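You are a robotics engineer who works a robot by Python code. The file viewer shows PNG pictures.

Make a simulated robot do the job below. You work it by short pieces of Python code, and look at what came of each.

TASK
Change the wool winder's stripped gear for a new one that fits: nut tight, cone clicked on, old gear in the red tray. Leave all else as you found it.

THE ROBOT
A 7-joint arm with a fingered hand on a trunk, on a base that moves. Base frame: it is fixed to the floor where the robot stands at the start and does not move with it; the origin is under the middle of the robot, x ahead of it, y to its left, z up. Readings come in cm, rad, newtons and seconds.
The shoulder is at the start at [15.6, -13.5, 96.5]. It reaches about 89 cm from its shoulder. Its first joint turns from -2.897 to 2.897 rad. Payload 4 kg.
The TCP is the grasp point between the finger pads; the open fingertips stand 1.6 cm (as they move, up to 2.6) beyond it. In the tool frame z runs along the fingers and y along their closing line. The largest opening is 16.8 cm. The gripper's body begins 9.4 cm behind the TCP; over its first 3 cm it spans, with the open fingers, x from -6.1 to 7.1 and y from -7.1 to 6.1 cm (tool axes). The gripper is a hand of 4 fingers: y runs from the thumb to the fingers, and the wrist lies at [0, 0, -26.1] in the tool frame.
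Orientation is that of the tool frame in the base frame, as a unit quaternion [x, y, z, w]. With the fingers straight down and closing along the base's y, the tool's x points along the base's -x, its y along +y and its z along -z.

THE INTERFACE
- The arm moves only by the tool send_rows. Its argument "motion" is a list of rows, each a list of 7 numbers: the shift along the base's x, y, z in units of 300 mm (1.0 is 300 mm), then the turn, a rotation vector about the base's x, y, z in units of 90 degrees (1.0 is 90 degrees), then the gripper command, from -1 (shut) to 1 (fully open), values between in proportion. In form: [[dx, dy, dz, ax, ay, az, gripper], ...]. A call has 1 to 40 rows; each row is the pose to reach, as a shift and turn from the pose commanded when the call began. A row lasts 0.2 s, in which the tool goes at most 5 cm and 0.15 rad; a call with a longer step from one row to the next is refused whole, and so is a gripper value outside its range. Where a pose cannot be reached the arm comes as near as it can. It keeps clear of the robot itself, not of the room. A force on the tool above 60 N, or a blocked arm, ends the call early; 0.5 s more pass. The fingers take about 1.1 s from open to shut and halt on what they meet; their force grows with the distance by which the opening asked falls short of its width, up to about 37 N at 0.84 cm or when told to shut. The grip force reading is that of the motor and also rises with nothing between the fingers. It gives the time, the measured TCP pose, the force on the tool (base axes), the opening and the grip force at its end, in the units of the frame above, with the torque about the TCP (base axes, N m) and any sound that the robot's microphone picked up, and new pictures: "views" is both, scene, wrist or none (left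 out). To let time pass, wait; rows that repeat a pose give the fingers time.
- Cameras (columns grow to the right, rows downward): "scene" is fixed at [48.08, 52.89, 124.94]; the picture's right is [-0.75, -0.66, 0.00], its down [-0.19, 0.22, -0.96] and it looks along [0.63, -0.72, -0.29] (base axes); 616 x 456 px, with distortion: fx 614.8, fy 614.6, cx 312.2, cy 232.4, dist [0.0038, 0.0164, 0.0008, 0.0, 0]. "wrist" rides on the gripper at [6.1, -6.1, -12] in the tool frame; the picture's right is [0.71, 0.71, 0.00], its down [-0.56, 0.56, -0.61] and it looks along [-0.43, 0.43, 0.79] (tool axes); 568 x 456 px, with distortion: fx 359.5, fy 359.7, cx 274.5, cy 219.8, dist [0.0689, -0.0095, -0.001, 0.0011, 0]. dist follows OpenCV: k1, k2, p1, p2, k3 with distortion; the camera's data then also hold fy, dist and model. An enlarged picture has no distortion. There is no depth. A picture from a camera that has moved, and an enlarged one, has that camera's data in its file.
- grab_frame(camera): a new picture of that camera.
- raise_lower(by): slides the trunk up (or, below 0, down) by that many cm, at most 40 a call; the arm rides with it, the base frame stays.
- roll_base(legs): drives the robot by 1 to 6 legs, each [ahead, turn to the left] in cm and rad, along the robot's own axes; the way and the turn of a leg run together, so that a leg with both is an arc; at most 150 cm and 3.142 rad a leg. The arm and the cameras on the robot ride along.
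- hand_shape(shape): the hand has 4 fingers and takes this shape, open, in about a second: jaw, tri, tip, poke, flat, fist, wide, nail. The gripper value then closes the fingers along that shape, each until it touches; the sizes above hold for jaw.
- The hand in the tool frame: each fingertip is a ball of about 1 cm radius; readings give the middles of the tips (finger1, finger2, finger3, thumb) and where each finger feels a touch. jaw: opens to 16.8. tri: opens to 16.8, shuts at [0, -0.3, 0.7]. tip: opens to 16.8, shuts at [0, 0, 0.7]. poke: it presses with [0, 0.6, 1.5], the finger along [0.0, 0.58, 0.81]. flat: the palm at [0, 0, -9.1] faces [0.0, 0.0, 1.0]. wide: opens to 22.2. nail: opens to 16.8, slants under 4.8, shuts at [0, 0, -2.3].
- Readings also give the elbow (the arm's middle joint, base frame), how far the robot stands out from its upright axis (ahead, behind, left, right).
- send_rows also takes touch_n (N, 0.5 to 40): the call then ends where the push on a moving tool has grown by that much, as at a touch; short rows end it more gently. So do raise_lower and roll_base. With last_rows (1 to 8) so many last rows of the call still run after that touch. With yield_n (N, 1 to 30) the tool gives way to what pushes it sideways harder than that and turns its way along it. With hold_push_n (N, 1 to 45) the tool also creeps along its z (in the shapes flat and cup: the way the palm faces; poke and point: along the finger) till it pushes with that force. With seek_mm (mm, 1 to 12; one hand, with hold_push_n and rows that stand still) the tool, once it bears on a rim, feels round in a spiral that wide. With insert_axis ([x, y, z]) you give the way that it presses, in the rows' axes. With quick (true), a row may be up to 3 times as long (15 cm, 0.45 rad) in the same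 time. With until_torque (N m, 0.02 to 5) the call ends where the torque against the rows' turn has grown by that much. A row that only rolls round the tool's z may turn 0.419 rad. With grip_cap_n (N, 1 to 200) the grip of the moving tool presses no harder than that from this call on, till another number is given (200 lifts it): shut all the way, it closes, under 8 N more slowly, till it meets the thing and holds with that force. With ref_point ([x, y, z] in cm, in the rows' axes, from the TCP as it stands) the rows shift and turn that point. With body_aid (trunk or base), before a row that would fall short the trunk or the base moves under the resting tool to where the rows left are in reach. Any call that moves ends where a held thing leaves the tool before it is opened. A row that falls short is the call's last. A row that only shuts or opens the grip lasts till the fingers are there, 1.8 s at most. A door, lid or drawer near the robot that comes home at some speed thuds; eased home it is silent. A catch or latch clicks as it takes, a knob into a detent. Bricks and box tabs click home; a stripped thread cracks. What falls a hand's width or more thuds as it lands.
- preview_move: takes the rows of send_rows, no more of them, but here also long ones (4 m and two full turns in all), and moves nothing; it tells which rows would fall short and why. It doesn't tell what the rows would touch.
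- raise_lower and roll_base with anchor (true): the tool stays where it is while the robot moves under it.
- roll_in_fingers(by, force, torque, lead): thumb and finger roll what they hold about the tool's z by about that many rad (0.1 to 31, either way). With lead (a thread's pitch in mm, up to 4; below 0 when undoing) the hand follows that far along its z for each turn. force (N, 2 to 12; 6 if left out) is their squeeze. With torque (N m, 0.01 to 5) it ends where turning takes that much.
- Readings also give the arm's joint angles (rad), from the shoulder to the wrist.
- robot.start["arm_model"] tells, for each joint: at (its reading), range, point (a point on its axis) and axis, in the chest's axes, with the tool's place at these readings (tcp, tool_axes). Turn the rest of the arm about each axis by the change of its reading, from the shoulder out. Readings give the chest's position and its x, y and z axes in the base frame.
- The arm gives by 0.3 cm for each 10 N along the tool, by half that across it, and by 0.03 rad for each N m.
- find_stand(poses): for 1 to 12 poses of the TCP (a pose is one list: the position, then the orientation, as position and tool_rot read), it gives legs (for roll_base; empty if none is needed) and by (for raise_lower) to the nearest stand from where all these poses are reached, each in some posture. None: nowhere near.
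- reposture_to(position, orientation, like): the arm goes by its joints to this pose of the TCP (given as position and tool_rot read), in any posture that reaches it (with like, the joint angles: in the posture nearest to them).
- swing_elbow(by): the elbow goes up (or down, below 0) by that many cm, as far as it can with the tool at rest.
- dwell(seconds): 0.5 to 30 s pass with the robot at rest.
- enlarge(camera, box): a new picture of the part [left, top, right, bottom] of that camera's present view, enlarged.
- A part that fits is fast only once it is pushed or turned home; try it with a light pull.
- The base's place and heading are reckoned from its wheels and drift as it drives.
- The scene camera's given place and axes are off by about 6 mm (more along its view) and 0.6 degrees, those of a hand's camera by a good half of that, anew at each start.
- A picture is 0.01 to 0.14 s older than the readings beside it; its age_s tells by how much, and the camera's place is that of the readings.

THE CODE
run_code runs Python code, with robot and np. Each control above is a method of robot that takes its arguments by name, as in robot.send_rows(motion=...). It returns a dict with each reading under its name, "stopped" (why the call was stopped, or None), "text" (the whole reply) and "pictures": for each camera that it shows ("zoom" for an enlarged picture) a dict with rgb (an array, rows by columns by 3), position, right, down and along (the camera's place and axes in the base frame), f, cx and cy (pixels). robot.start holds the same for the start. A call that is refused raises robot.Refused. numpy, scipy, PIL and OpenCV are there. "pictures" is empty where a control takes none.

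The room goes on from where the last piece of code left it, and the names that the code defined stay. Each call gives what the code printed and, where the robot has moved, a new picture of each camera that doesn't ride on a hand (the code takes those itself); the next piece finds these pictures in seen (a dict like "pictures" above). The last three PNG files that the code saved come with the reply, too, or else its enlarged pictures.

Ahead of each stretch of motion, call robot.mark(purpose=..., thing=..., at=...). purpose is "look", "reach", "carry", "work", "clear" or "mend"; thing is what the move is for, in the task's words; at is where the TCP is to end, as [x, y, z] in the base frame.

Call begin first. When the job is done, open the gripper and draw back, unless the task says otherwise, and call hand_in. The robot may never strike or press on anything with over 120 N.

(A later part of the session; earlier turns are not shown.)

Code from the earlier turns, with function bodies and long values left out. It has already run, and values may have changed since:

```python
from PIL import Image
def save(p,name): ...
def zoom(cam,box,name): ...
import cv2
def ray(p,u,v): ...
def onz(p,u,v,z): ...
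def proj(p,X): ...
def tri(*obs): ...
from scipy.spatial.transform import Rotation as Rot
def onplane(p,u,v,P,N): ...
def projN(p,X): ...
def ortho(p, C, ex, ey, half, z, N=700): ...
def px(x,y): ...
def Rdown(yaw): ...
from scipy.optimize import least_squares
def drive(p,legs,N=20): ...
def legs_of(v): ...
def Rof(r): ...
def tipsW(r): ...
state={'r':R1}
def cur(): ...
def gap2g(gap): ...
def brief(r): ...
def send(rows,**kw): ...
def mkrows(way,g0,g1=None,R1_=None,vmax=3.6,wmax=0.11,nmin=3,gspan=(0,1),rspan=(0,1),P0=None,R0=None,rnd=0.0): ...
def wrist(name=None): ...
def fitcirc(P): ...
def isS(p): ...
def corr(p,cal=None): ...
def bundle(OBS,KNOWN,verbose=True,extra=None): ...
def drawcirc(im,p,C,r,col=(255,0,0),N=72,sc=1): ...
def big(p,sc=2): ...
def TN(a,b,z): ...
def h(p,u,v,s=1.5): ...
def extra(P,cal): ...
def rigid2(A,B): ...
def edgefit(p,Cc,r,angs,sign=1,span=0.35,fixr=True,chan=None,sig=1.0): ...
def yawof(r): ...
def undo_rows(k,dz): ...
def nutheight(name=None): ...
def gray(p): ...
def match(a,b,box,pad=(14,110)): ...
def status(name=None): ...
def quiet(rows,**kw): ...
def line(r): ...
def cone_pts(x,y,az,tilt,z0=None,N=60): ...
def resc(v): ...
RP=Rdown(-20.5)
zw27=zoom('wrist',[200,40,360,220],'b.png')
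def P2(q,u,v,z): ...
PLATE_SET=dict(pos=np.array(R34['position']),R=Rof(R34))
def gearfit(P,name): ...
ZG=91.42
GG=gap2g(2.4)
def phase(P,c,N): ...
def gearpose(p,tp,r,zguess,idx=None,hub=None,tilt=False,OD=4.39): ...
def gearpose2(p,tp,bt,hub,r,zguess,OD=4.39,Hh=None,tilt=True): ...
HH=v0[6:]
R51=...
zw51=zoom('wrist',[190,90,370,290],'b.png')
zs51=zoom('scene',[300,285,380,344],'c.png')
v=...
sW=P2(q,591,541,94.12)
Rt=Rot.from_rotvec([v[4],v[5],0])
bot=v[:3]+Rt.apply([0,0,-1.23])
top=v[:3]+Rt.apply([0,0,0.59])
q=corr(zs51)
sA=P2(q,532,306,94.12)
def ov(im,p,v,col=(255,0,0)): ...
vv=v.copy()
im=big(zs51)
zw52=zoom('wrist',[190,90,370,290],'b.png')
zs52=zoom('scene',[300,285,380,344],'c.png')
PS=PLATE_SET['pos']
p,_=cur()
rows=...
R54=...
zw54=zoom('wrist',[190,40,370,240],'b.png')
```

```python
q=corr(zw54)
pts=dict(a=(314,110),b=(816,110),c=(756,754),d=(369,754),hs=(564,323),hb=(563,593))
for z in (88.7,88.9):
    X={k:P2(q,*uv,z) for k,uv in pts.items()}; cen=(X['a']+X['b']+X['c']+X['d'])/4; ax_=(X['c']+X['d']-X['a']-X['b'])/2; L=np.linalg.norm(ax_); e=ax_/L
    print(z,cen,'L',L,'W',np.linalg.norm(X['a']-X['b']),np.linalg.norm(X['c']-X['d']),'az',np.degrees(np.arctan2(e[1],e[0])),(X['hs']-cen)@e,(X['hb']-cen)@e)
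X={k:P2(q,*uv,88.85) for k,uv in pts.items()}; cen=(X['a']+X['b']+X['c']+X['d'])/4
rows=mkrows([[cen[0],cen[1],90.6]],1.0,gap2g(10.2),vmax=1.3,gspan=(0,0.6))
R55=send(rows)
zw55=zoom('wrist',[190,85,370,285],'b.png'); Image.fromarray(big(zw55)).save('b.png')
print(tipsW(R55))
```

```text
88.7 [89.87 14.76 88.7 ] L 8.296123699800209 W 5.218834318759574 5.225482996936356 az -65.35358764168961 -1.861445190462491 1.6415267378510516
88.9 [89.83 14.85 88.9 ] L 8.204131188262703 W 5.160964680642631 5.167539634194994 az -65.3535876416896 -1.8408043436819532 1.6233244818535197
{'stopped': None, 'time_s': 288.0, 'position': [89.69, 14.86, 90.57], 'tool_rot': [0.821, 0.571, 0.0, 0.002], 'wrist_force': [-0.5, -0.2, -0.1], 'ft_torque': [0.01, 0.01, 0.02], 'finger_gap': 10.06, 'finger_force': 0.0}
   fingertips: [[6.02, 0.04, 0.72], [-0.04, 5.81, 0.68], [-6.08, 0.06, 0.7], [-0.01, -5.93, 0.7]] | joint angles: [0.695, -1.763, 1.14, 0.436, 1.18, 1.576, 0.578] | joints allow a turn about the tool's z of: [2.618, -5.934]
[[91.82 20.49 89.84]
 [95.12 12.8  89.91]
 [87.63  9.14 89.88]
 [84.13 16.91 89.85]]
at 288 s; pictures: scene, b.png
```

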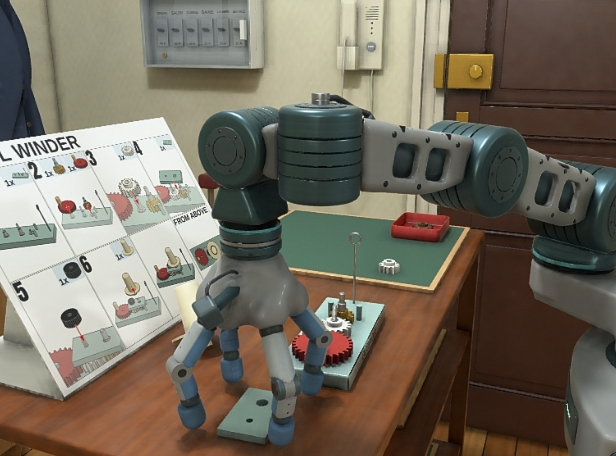

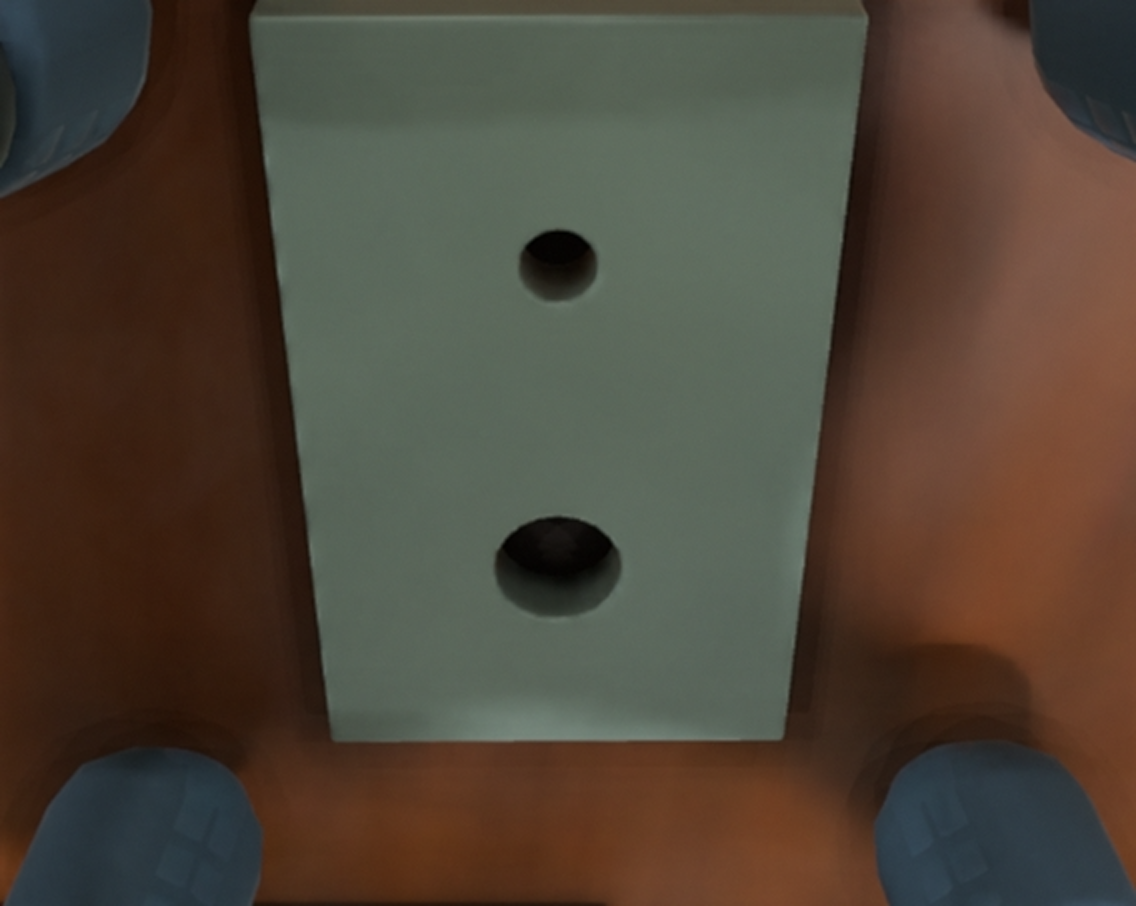

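```python
LP,WP=8.29,5.21
def platepose(p,pts,r,z0,tilt=False):
    q=corr(p); M=dict(a=(-LP/2,-WP/2),b=(-LP/2,WP/2),c=(LP/2,WP/2),d=(LP/2,-WP/2),hs=(-1.86,0),hb=(1.64,0))
    def X(v,k):
        Rt=Rot.from_rotvec([v[4],v[5],0])*Rot.from_rotvec([0,0,np.radians(v[3])]); return v[:3]+Rt.apply([M[k][0],M[k][1],0])
    def res(v):
        o=[]
        for k,uv in pts.items(): o+=list(proj(q,X(v,k))*2+.5-uv)
        return o+list(v[4:6]*(1 if tilt else 1e4))
    s=least_squares(res,[r['position'][0],r['position'][1],z0,-65,0,0]); v=s.x
    print('plate',v[:3],'minus tcp',v[:3]-r['position'],'az %.2f'%v[3],'tilt',np.degrees(v[4:6]),'hs',X(v,'hs'),'hb',X(v,'hb'),'rms %.2f'%np.sqrt(np.mean(s.fun**2)))
    return v,X(v,'hs'),X(v,'hb')
v,_,_=platepose(zw55,dict(a=(251,16),b=(868,16),c=(783,740),d=(332,742),hs=(558,265),hb=(558,567)),R55,88.8)
d=v[:3]-tipsW(R55).mean(0); print(d)
R56=send([[d[0]*0.6/30,d[1]*0.6/30,-z/30,0,0,0,gap2g(9.8)] for z in (0.2,0.4,0.55,0.7,0.82,0.94,1.06,1.18)],touch_n=3)
zw56=zoom('wrist',[190,85,370,285],'a.png')
R57=send([[0,0,0,0,0,0,gap2g(8.6)],[0,0,0,0,0,0,gap2g(5.5)]],grip_cap_n=7)
zw57=zoom('wrist',[190,85,370,285],'b.png'); Image.fromarray(big(zw57)).save('b.png')
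zs57=zoom('scene',[180,360,320,456],'c.png'); print(tipsW(R57))
```

```text
plate [89.73 14.78 88.65] minus tcp [ 0.04 -0.08 -1.92] az -65.36 tilt [-0. -0.] hs [88.96 16.47 88.65] hb [90.42 13.29 88.65] rms 0.62
[ 0.06 -0.06 -1.22]
{'stopped': "stopped in row 8: the force on the tool changed by as much as was asked; the commanded pose now lies on the row's line, as far along as the tool got", 'time_s': 290.1, 'position': [89.77, 14.81, 89.77], 'tool_rot': [0.821, 0.571, 0.001, 0.001], 'wrist_force': [-0.7, 0.5, 1.0], 'ft_torque': [0.03, 0.1, -0.04], 'finger_gap': 9.75, 'finger_force': 0.0}
   fingertips: [[5.89, -0.02, 0.67], [0.04, 5.82, 0.71], [-5.82, -0.03, 0.75], [-0.02, -5.76, 0.71]] | touch: [-, -, -, [-0.05, -6.15, 1.67]] | joint angles: [0.71, -1.775, 1.175, 0.4, 1.185, 1.58, 0.571] | joints allow a turn about the tool's z of: [2.618, -5.934] | stopped in row 8: the force on the tool changed by as much as was asked; the commanded pose now lies on the row's line, as far along as the tool got
{'stopped': None, 'time_s': 291.0, 'position': [89.84, 14.87, 89.73], 'tool_rot': [0.821, 0.571, 0.0, 0.0], 'wrist_force': [-0.9, -0.2, 2.0], 'ft_torque': [0.03, 0.03, -0.05], 'finger_gap': 7.39, 'finger_force': 7.4}
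   mean force: [-0.46, 0.15, 1.96] | fingertips: [[4.74, -0.03, 0.68], [-0.02, 4.52, 0.73], [-4.67, 0.0, 0.61], [-0.02, -4.64, 0.71]] | touch: [[4.25, -0.47, 1.0], [-0.49, 4.09, 0.98], [-4.24, 0.5, 1.01], [0.48, -4.05, 1.0]] | joint angles: [0.71, -1.775, 1.173, 0.401, 1.183, 1.578, 0.571] | joints allow a turn about the tool's z of: [2.618, -5.934]
[[91.46 19.32 89.05]
 [94.07 13.28 89.  ]
 [88.21 10.49 89.12]
 [85.48 16.47 89.02]]
at 291 s; pictures: scene, a.png, b.png, c.png
```

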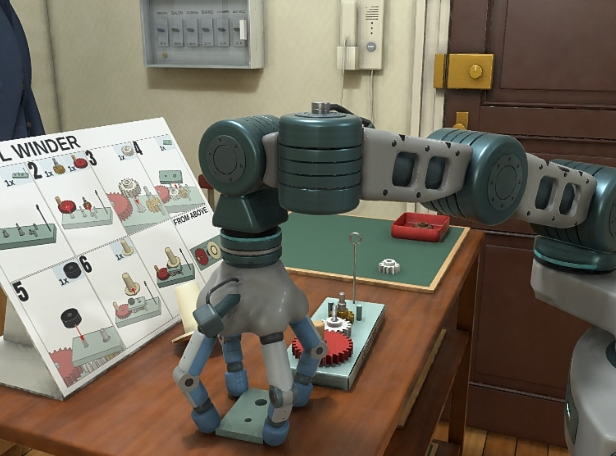

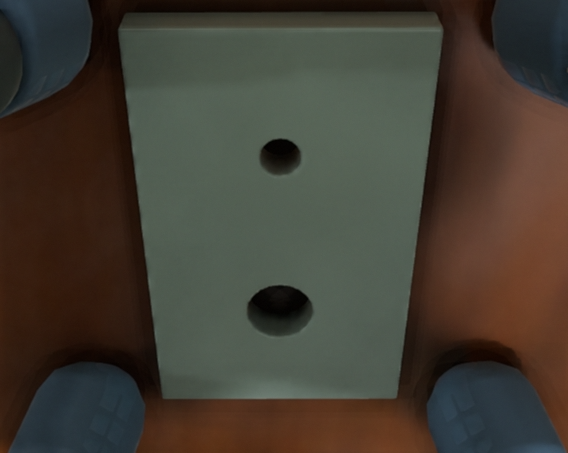

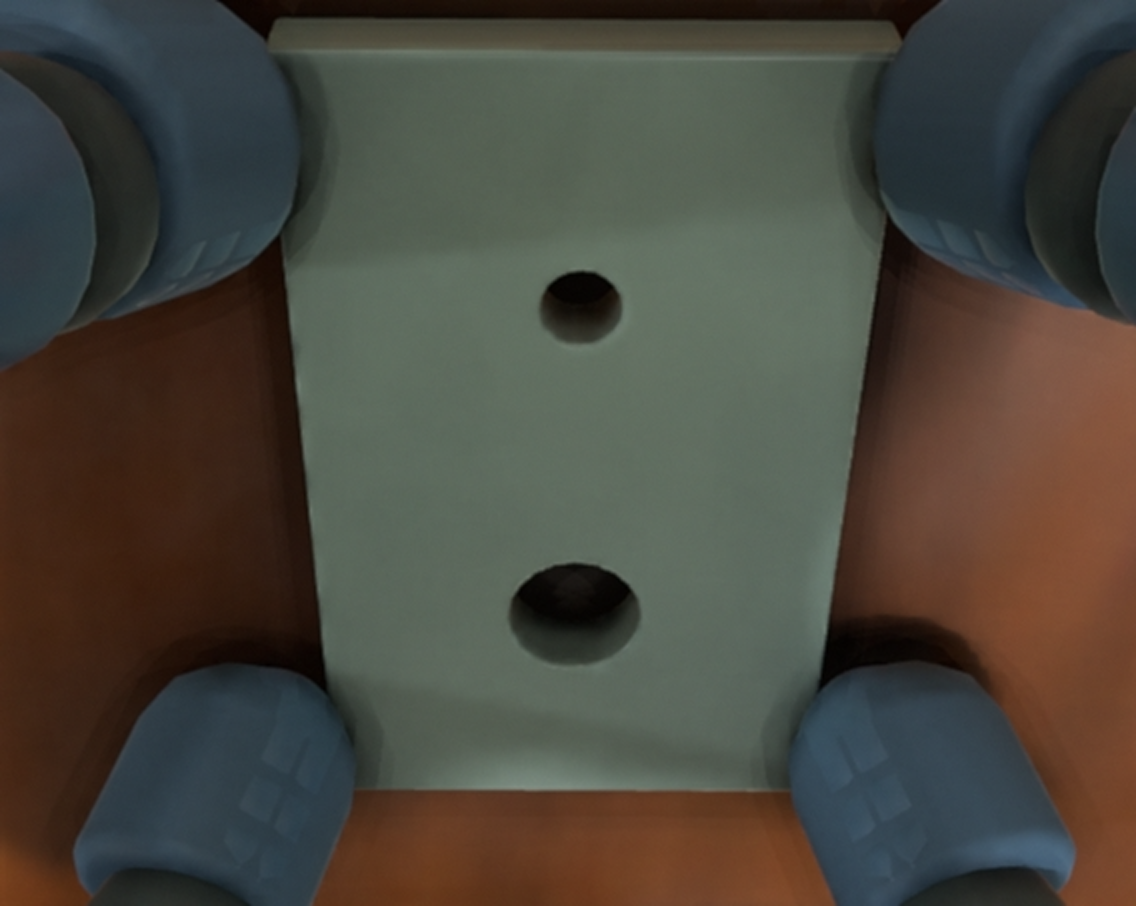

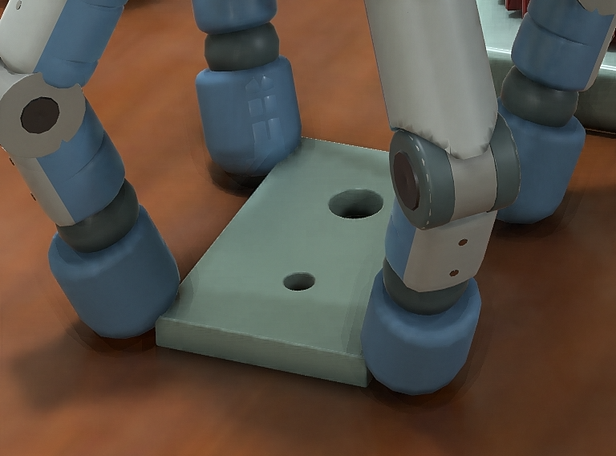

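```python
GP=gap2g(5.5)
robot.mark(purpose='carry',thing='cover plate',at=[94.65,-4.45,93.9])
R58=send([[0,0,d/30,0,0,0,GP] for d in (0.25,0.6,1.1,1.6)])
zw58=zoom('wrist',[190,85,370,285],'b.png'); Image.fromarray(big(zw58)).save('b.png')
zs58=zoom('scene',[180,350,320,446],'c.png')
print(match(zw57,zw58,(240,120,340,350),pad=(30,30)))
```

```text
{'stopped': None, 'time_s': 292.2, 'position': [89.86, 14.86, 91.29], 'tool_rot': [0.821, 0.571, 0.0, 0.002], 'wrist_force': [0.3, 0.6, -0.2], 'ft_torque': [0.05, -0.01, -0.01], 'finger_gap': 6.51, 'finger_force': 6.7}
   fingertips: [[4.01, 0.04, 0.62], [-0.04, 3.98, 0.53], [-4.09, 0.03, 0.52], [-0.03, -4.07, 0.56]] | touch: [[4.25, -0.47, 1.67], [-0.55, 4.08, 1.57], [-4.2, 0.51, 1.59], [0.49, -4.24, 1.76]] | joint angles: [0.682, -1.749, 1.112, 0.463, 1.175, 1.576, 0.579] | joints allow a turn about the tool's z of: [2.618, -5.934]
(np.float64(-2.3160507678985596), np.float64(-12.69553428888321), 0.969597578048706)
at 292 s; pictures: scene, b.png, c.png
```

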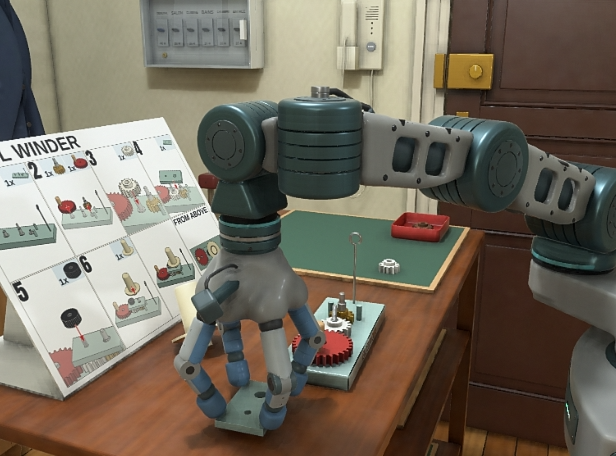

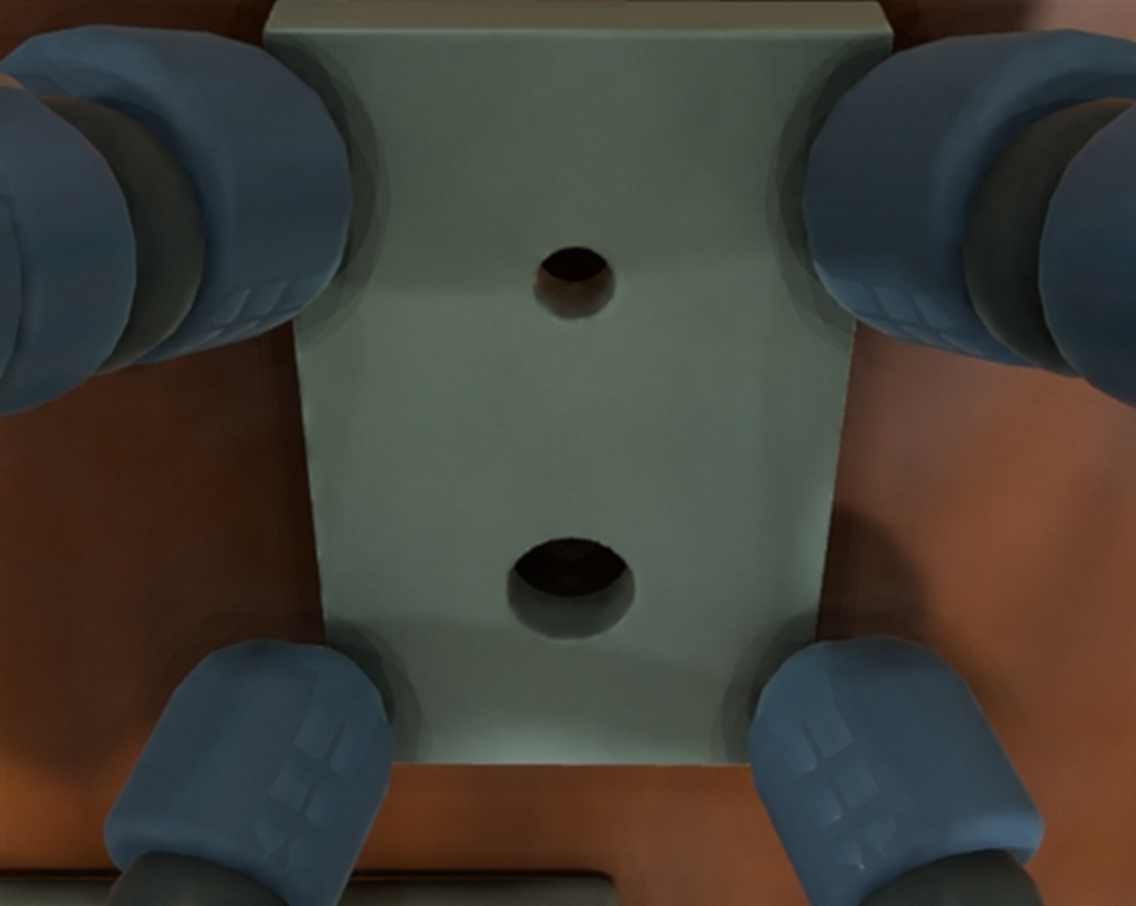

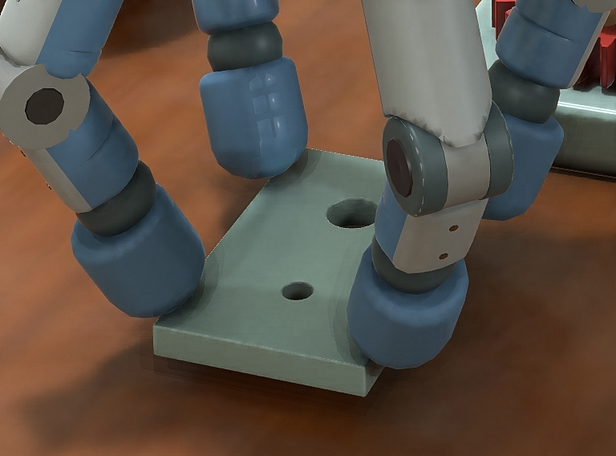

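```python
r=robot.dwell(seconds=2.0); state['r']=r; brief(r); R59=r
zw59=zoom('wrist',[190,85,370,285],'b.png')
zs59=zoom('scene',[180,350,320,446],'c.png'); Image.fromarray(big(zs59)).save('c.png')
print(match(zw58,zw59,(240,110,340,340),pad=(30,30)), match(zs58,zs59,(200,260,340,390),pad=(30,50)))
v,_,_=platepose(zw58,dict(a=(264,31),b=(893,34),hs=(574,283),hb=(571,588)),R58,89.6)
```

```text
{'stopped': None, 'time_s': 294.2, 'position': [89.84, 14.83, 91.33], 'tool_rot': [0.821, 0.571, 0.0, 0.002], 'wrist_force': [-0.2, -0.2, -0.6], 'ft_torque': [0.01, 0.0, 0.0], 'finger_gap': 6.51, 'finger_force': 7.7}
   mean force: [-0.1, -0.05, -0.68] | fingertips: [[4.01, 0.04, 0.62], [-0.04, 3.98, 0.53], [-4.09, 0.03, 0.52], [-0.03, -4.07, 0.56]] | touch: [[4.21, -0.5, 1.56], [-0.53, 4.07, 1.56], [-4.21, 0.51, 1.54], [0.44, -4.25, 1.66]] | joint angles: [0.684, -1.751, 1.112, 0.464, 1.176, 1.576, 0.579]
(np.float64(0.006871309131383896), np.float64(0.010078439489006996), 0.9990565180778503) (np.float64(0.5774531066417694), np.float64(-4.862111061811447), 0.9934437870979309)
plate [90.02 14.76 89.56] minus tcp [ 0.16 -0.1  -1.73] az -65.63 tilt [-0. -0.] hs [89.26 16.46 89.56] hb [90.7  13.27 89.56] rms 0.58
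at 294 s; pictures: scene, b.png, c.png
```

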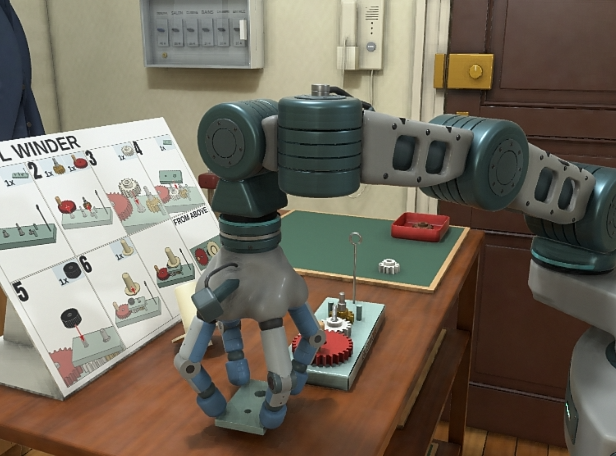

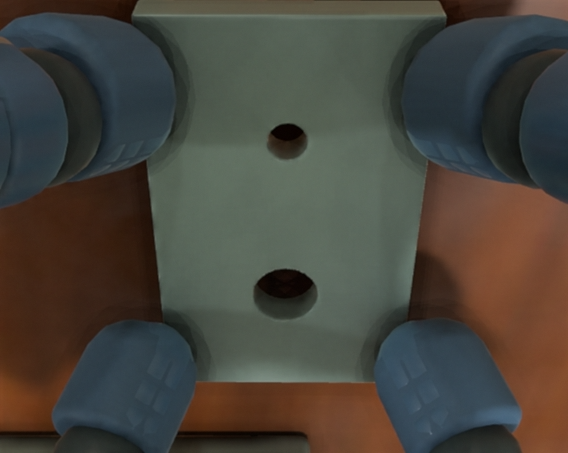

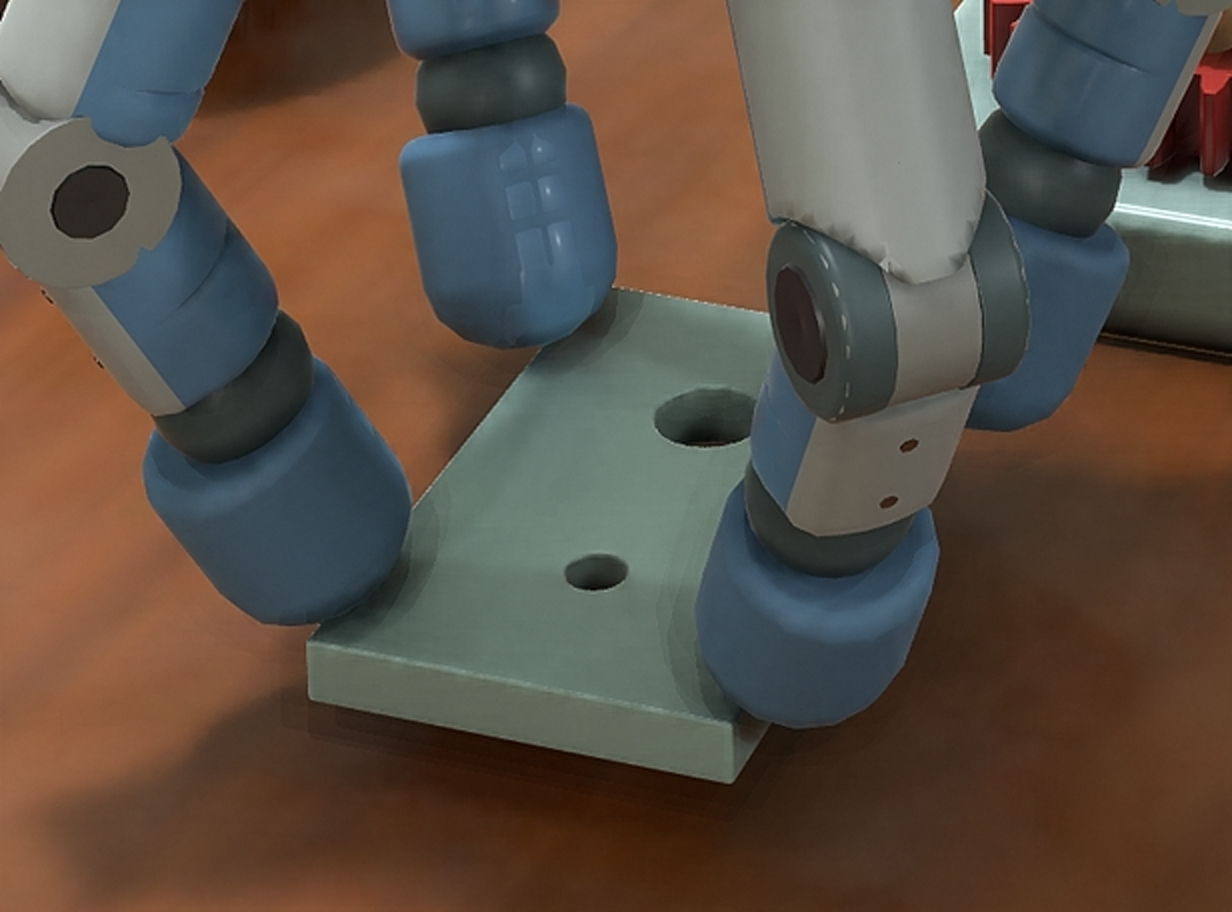

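```python
p,r0=cur()
rows=mkrows([[p[0],p[1],98.6],[94.41,-4.43,98.6],[94.41,-4.43,97.5]],GP,R1_=Rot.from_rotvec([0,0,np.radians(-0.4)])*r0,vmax=1.6,rnd=1.8)
pv=robot.preview_move(motion=[[float(x) for x in w] for w in rows])['text']; print(len(rows),pv); assert 'every row' in pv
R60=send(rows)
W60=wrist('a.png')
zw60=zoom('wrist',[190,60,370,285],'b.png'); Image.fromarray(big(zw60)).save('b.png')
zs60=zoom('scene',[295,270,385,337],'c.png'); Image.fromarray(big(zs60)).save('c.png')
```

```text
23 every row is in reach
fingertips at the last pose, as now bent (base frame): [[95.8, -0.6, 96.9], [98.1, -5.8, 96.9], [92.9, -8.2, 96.9], [90.6, -2.9, 96.8]]
{'stopped': None, 'time_s': 299.1, 'position': [94.46, -4.35, 97.34], 'tool_rot': [0.824, 0.567, 0.0, 0.002], 'wrist_force': [0.4, 0.3, -0.8], 'ft_torque': [-0.02, 0.01, 0.0], 'finger_gap': 6.51, 'finger_force': 7.4}
   fingertips: [[4.01, 0.04, 0.62], [-0.04, 3.98, 0.53], [-4.09, 0.03, 0.52], [-0.03, -4.07, 0.56]] | touch: [[4.24, -0.47, 1.71], [-0.55, 4.25, 1.55], [-4.21, 0.51, 1.65], [0.52, -4.15, 1.66]] | joint angles: [1.449, -2.189, 0.857, 0.723, 1.183, 1.574, 0.255] | joints allow a turn about the tool's z of: [2.967, -5.585]
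at 299 s; pictures: scene, a.png, b.png, c.png
```

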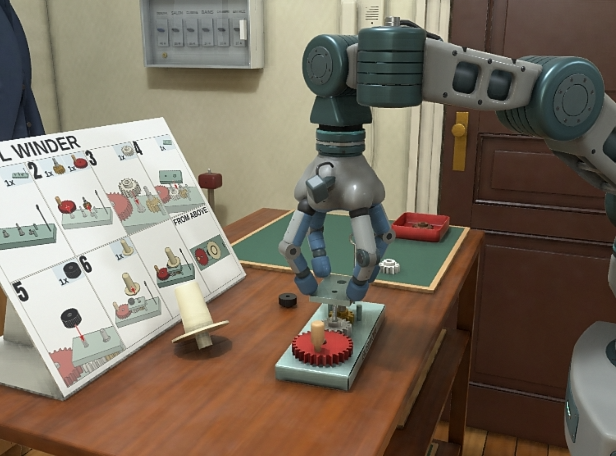

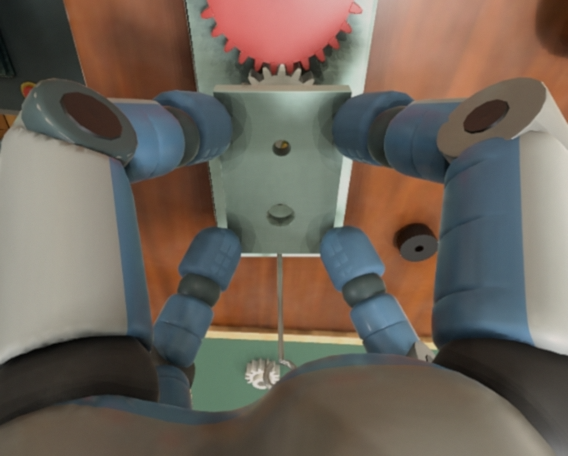

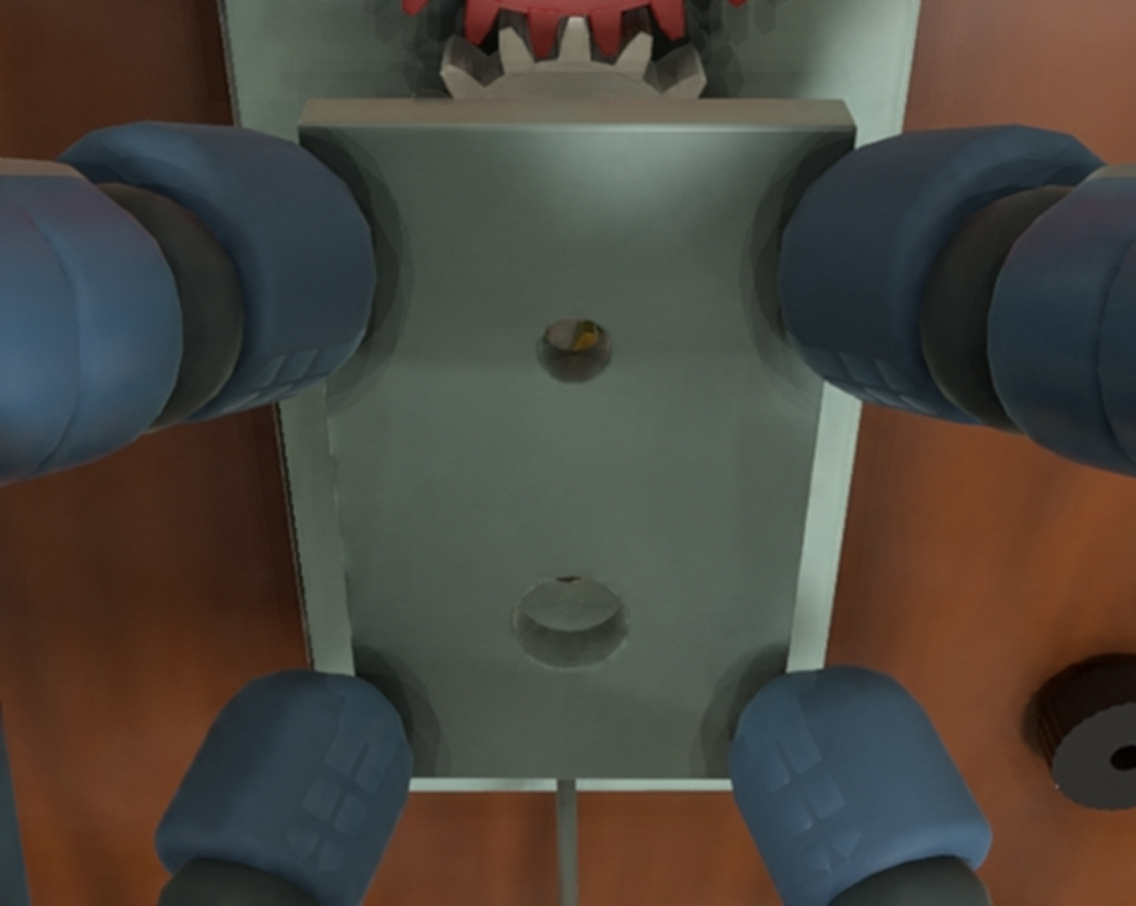

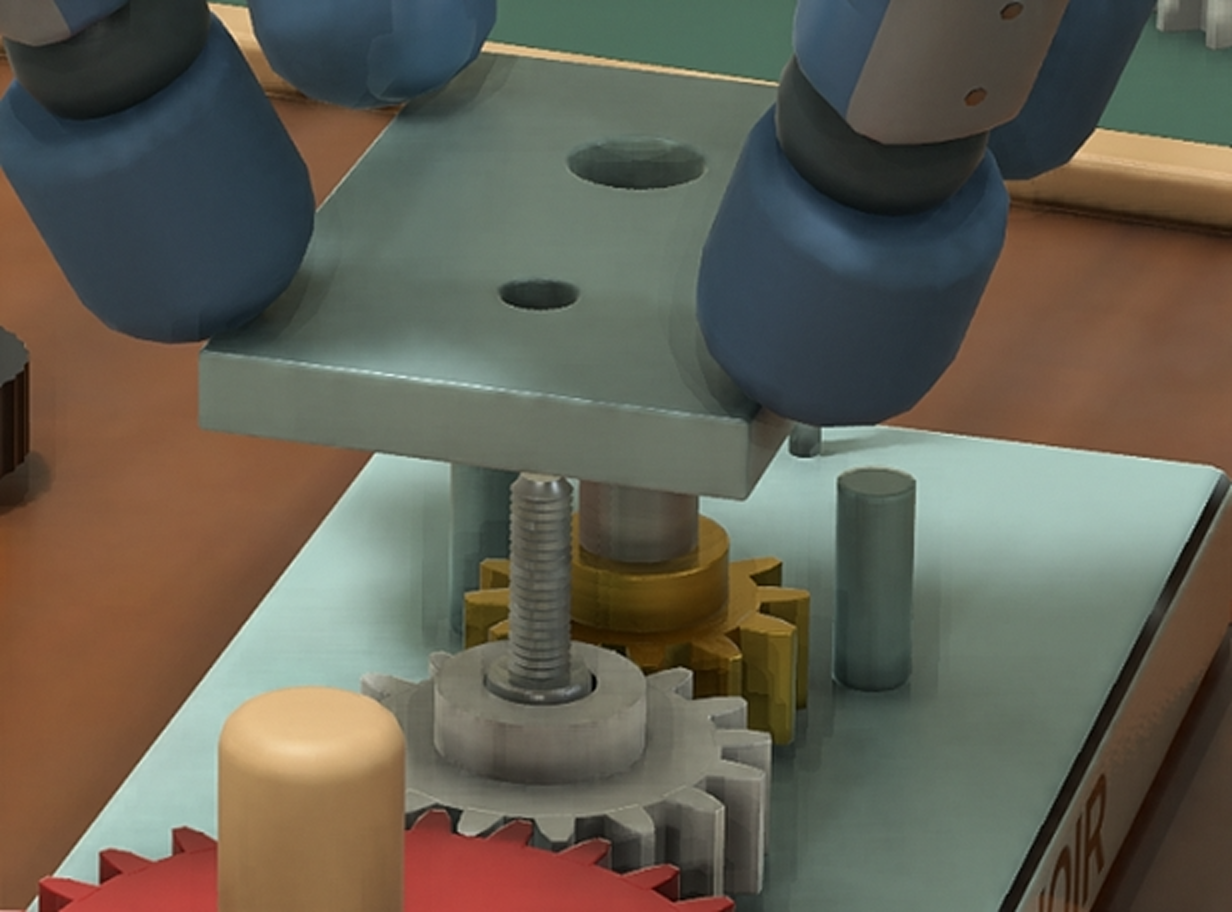

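```python
v,hs,hb=platepose(zw60,dict(a=(298,125),b=(857,127),hs=(575,350),hb=(571,622)),R60,95.6)
q=corr(zw60)
def fixcirc(P,r,c0): return least_squares(lambda c:np.linalg.norm(np.array(P)[:,:2]-c,axis=1)-r,c0).x
Pw=[P2(q,u,w,ZG) for u,w in [(446,69),(506,29),(576,17),(645,34),(701,79)]]; sW=fixcirc(Pw,2.195,[93.8,-2.8]); print('stud from white gear',sW)
Pr=[onz(corr(W60),u,w,ZG) for u,w in [(201,17),(211,36),(224,51),(239,62),(257,69),(274,73),(292,73),(310,69),(326,60),(342,48),(354,32),(361,13)]]; rW=fixcirc(Pr,3.72,[91.57,2.2]); print('red',rW,'-> stud',rW+np.array([2.27,-4.99]))
e1=P2(q,420,791,89.9); e2=P2(q,720,791,89.9); ee=(e2-e1)/np.linalg.norm(e2-e1); nn=np.array([ee[1],-ee[0],0]); print('end edge az',np.degrees(np.arctan2(nn[1],nn[0])),'hs to end',(e1-hs)@nn)
q0=corr(zw27); f1=P2(q0,330,820,89.9); print('ref stud to end',(f1-P2(q0,543,200,94.12))@nn)
q=corr(zs60); sA=P2(q,541,478,94.12)
for nm,uv,X in (('small',(539,294),sA),('big',(636,163),sA+[1.43,-3.22,0])):
    Y=P2(q,*uv,v[2]); print(nm,Y-X,(Y-X)@q['right'])
```

```text
plate [94.59 -4.47 95.76] minus tcp [ 0.13 -0.12 -1.58] az -66.08 tilt [-0. -0.] hs [93.83 -2.77 95.76] hb [95.25 -5.97 95.76] rms 0.70
stud from white gear [93.86 -2.89]
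red [91.66  2.1 ] -> stud [93.93 -2.89]
end edge az -65.94799439445144 hs to end 11.952808770903031
ref stud to end 11.912286101701133
small [ 0.32 -0.33  1.64] -0.019018511120550786
big [ 0.38 -0.38  1.64] -0.034380809913028366
at 299 s; pictures: none, as the robot has not moved
```

```python
robot.mark(purpose='work',thing='cover plate',at=[94.45,-4.45,94.4])
R61=send([[0.01/30,-0.06/30,-z/30,0,0,0,GP] for z in (0.25,0.5,0.7,0.85,1.0,1.15,1.3,1.5,1.7,1.9,2.1,2.25,2.4,2.55,2.7,2.85,3.0,3.15,3.3)],touch_n=3)
zw61=zoom('wrist',[190,60,370,285],'b.png'); Image.fromarray(big(zw61)).save('b.png')
zs61=zoom('scene',[295,280,385,347],'c.png'); Image.fromarray(big(zs61)).save('c.png')
```

```text
{'stopped': "stopped in row 8: the force on the tool changed by as much as was asked; the commanded pose now lies on the row's line, as far along as the tool got", 'time_s': 301.3, 'position': [94.35, -4.31, 96.36], 'tool_rot': [0.823, 0.568, -0.001, 0.001], 'wrist_force': [-1.0, 0.2, -0.1], 'ft_torque': [0.01, 0.01, 0.02], 'finger_gap': 6.51, 'finger_force': 7.0}
   fingertips: [[4.01, 0.04, 0.62], [-0.04, 3.98, 0.53], [-4.09, 0.03, 0.52], [-0.03, -4.07, 0.56]] | touch: [[4.25, -0.47, 1.71], [-0.41, 4.13, 1.62], [-4.2, 0.5, 1.66], [0.44, -4.26, 1.66]] | joint angles: [1.491, -2.222, 0.904, 0.674, 1.196, 1.576, 0.234] | joints allow a turn about the tool's z of: [2.967, -3.665] | stopped in row 8: the force on the tool changed by as much as was asked; the commanded pose now lies on the row's line, as far along as the tool got
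at 301 s; pictures: scene, b.png, c.png
```

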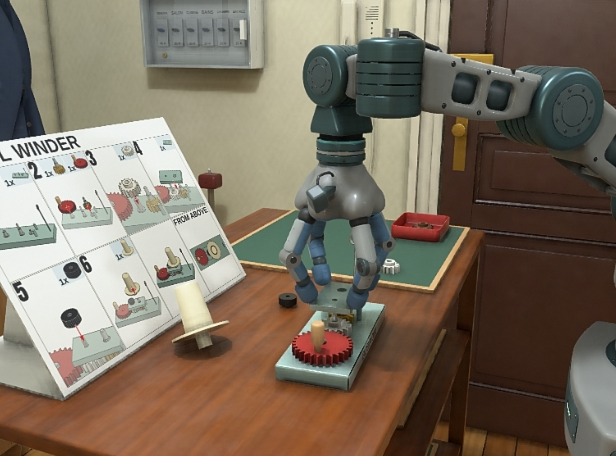

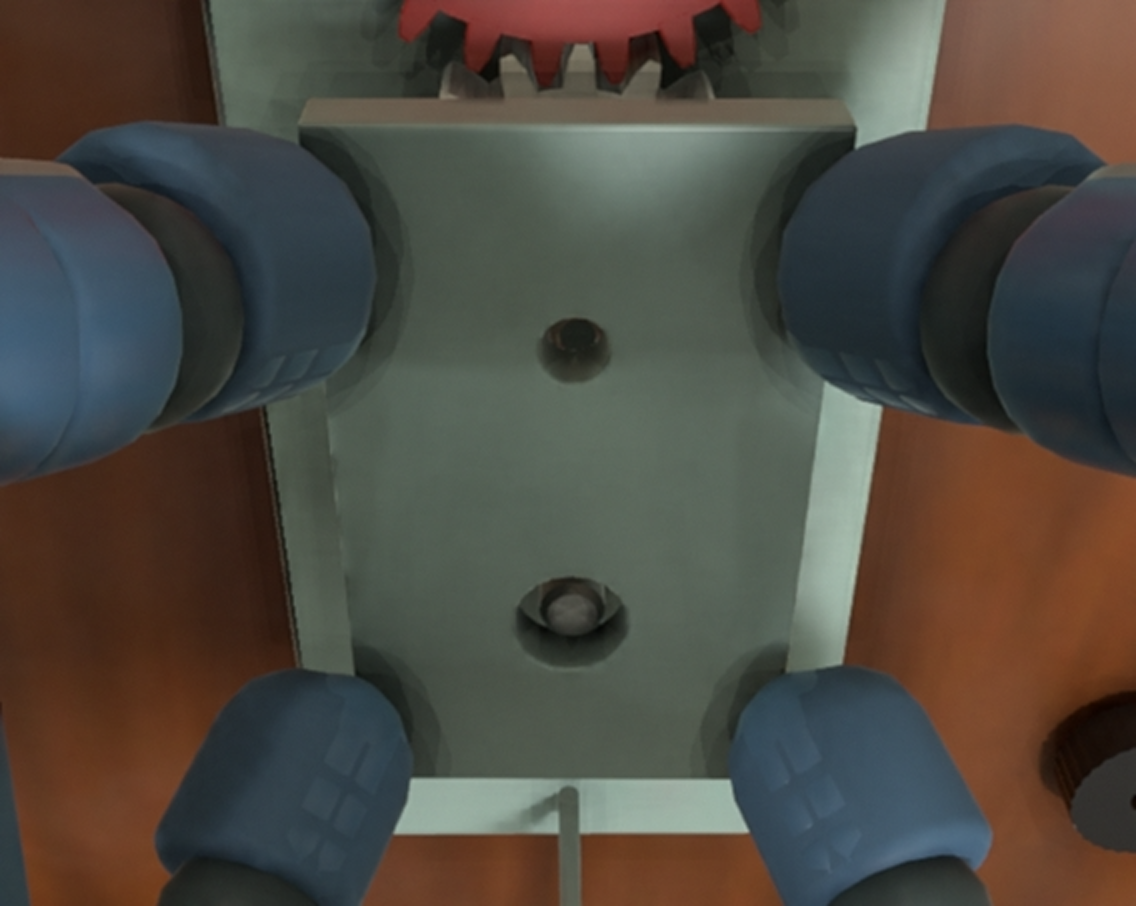

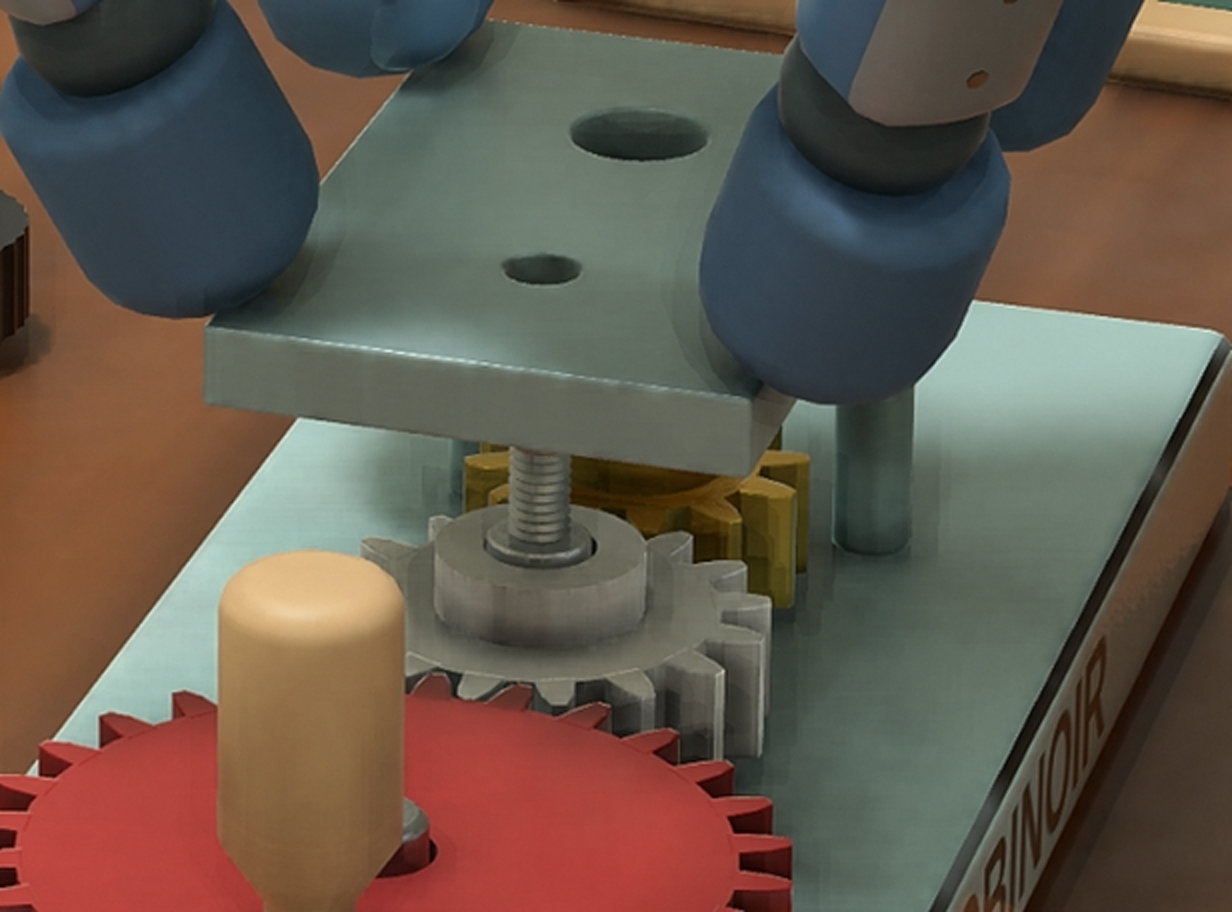

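```python
v,hs,hb=platepose(zw61,dict(a=(298,125),b=(857,127),hs=(574,349),hb=(571,621)),R61,94.8)
q=corr(zw61)
qs=corr(zs61); sA=P2(corr(zs60),541,478,94.12); Y=onplane(qs,542/2-.25,269/2-.25,sA,np.array([0.63,-0.72,0])); hgt=Y[2]-94.12; print('plate top over stud top',hgt,(Y-sA)@qs['right'])
for hh in (hgt-0.05,hgt,hgt+0.05):
    s_=P2(q,577,333,v[2]-hh); p_=P2(q,573,612,v[2]-hh+0.23); print(round(hh,2),'stud-hole',(s_-hs)[:2],'spindle-hole',(p_-hb)[:2])
zoom('wrist',[255,130,310,170],'a.png')
```

```text
plate [94.47 -4.48 94.68] minus tcp [ 0.12 -0.17 -1.68] az -65.98 tilt [-0. -0.] hs [93.71 -2.78 94.68] hb [95.14 -5.98 94.68] rms 0.42
plate top over stud top 0.7243824476329053 0.002025404005106551
0.67 stud-hole [ 0.1  -0.12] spindle-hole [ 0.12 -0.18]
0.72 stud-hole [ 0.11 -0.14] spindle-hole [ 0.14 -0.21]
0.77 stud-hole [ 0.12 -0.16] spindle-hole [ 0.16 -0.25]
at 301 s; pictures: a.png
```

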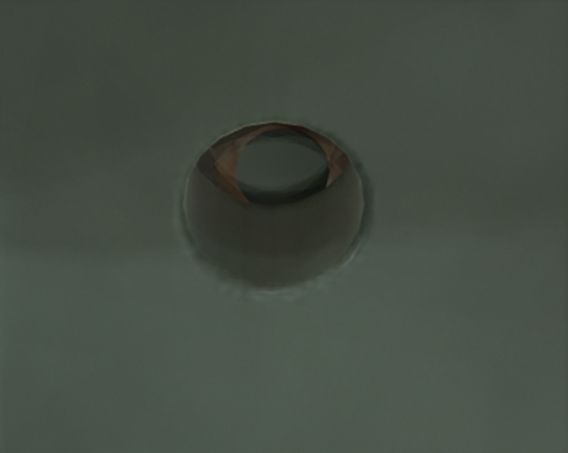

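```python
dx,dy=0.11,-0.16
R62=send([[dx/30,dy/30,-z/30,0,0,0,GP] for z in (-0.05,0.0,0.15,0.3,0.5,0.7,0.9,1.05,1.2,1.35,1.5,1.65,1.8,1.95,2.1,2.25)],touch_n=3.5)
zw62=zoom('wrist',[190,60,370,285],'b.png'); Image.fromarray(big(zw62)).save('b.png')
zs62=zoom('scene',[295,280,385,347],'c.png'); Image.fromarray(big(zs62)).save('c.png')
```

```text
{'stopped': "stopped in row 16: the force on the tool changed by as much as was asked; the commanded pose now lies on the row's line, as far along as the tool got", 'time_s': 305.2, 'position': [94.58, -4.58, 94.47], 'tool_rot': [0.823, 0.568, -0.001, 0.001], 'wrist_force': [1.0, -0.5, 0.1], 'ft_torque': [0.03, 0.01, 0.02], 'finger_gap': 6.52, 'finger_force': 7.0}
   fingertips: [[4.01, 0.04, 0.62], [-0.04, 3.98, 0.53], [-4.09, 0.03, 0.52], [-0.03, -4.07, 0.56]] | touch: [[4.2, -0.46, 1.74], [-0.54, 4.22, 1.67], [-4.18, 0.56, 1.67], [0.44, -4.19, 1.66]] | joint angles: [1.56, -2.274, 0.99, 0.588, 1.213, 1.576, 0.195] | joints allow a turn about the tool's z of: [2.967, -3.316] | stopped in row 16: the force on the tool changed by as much as was asked; the commanded pose now lies on the row's line, as far along as the tool got
at 305 s; pictures: scene, b.png, c.png
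```

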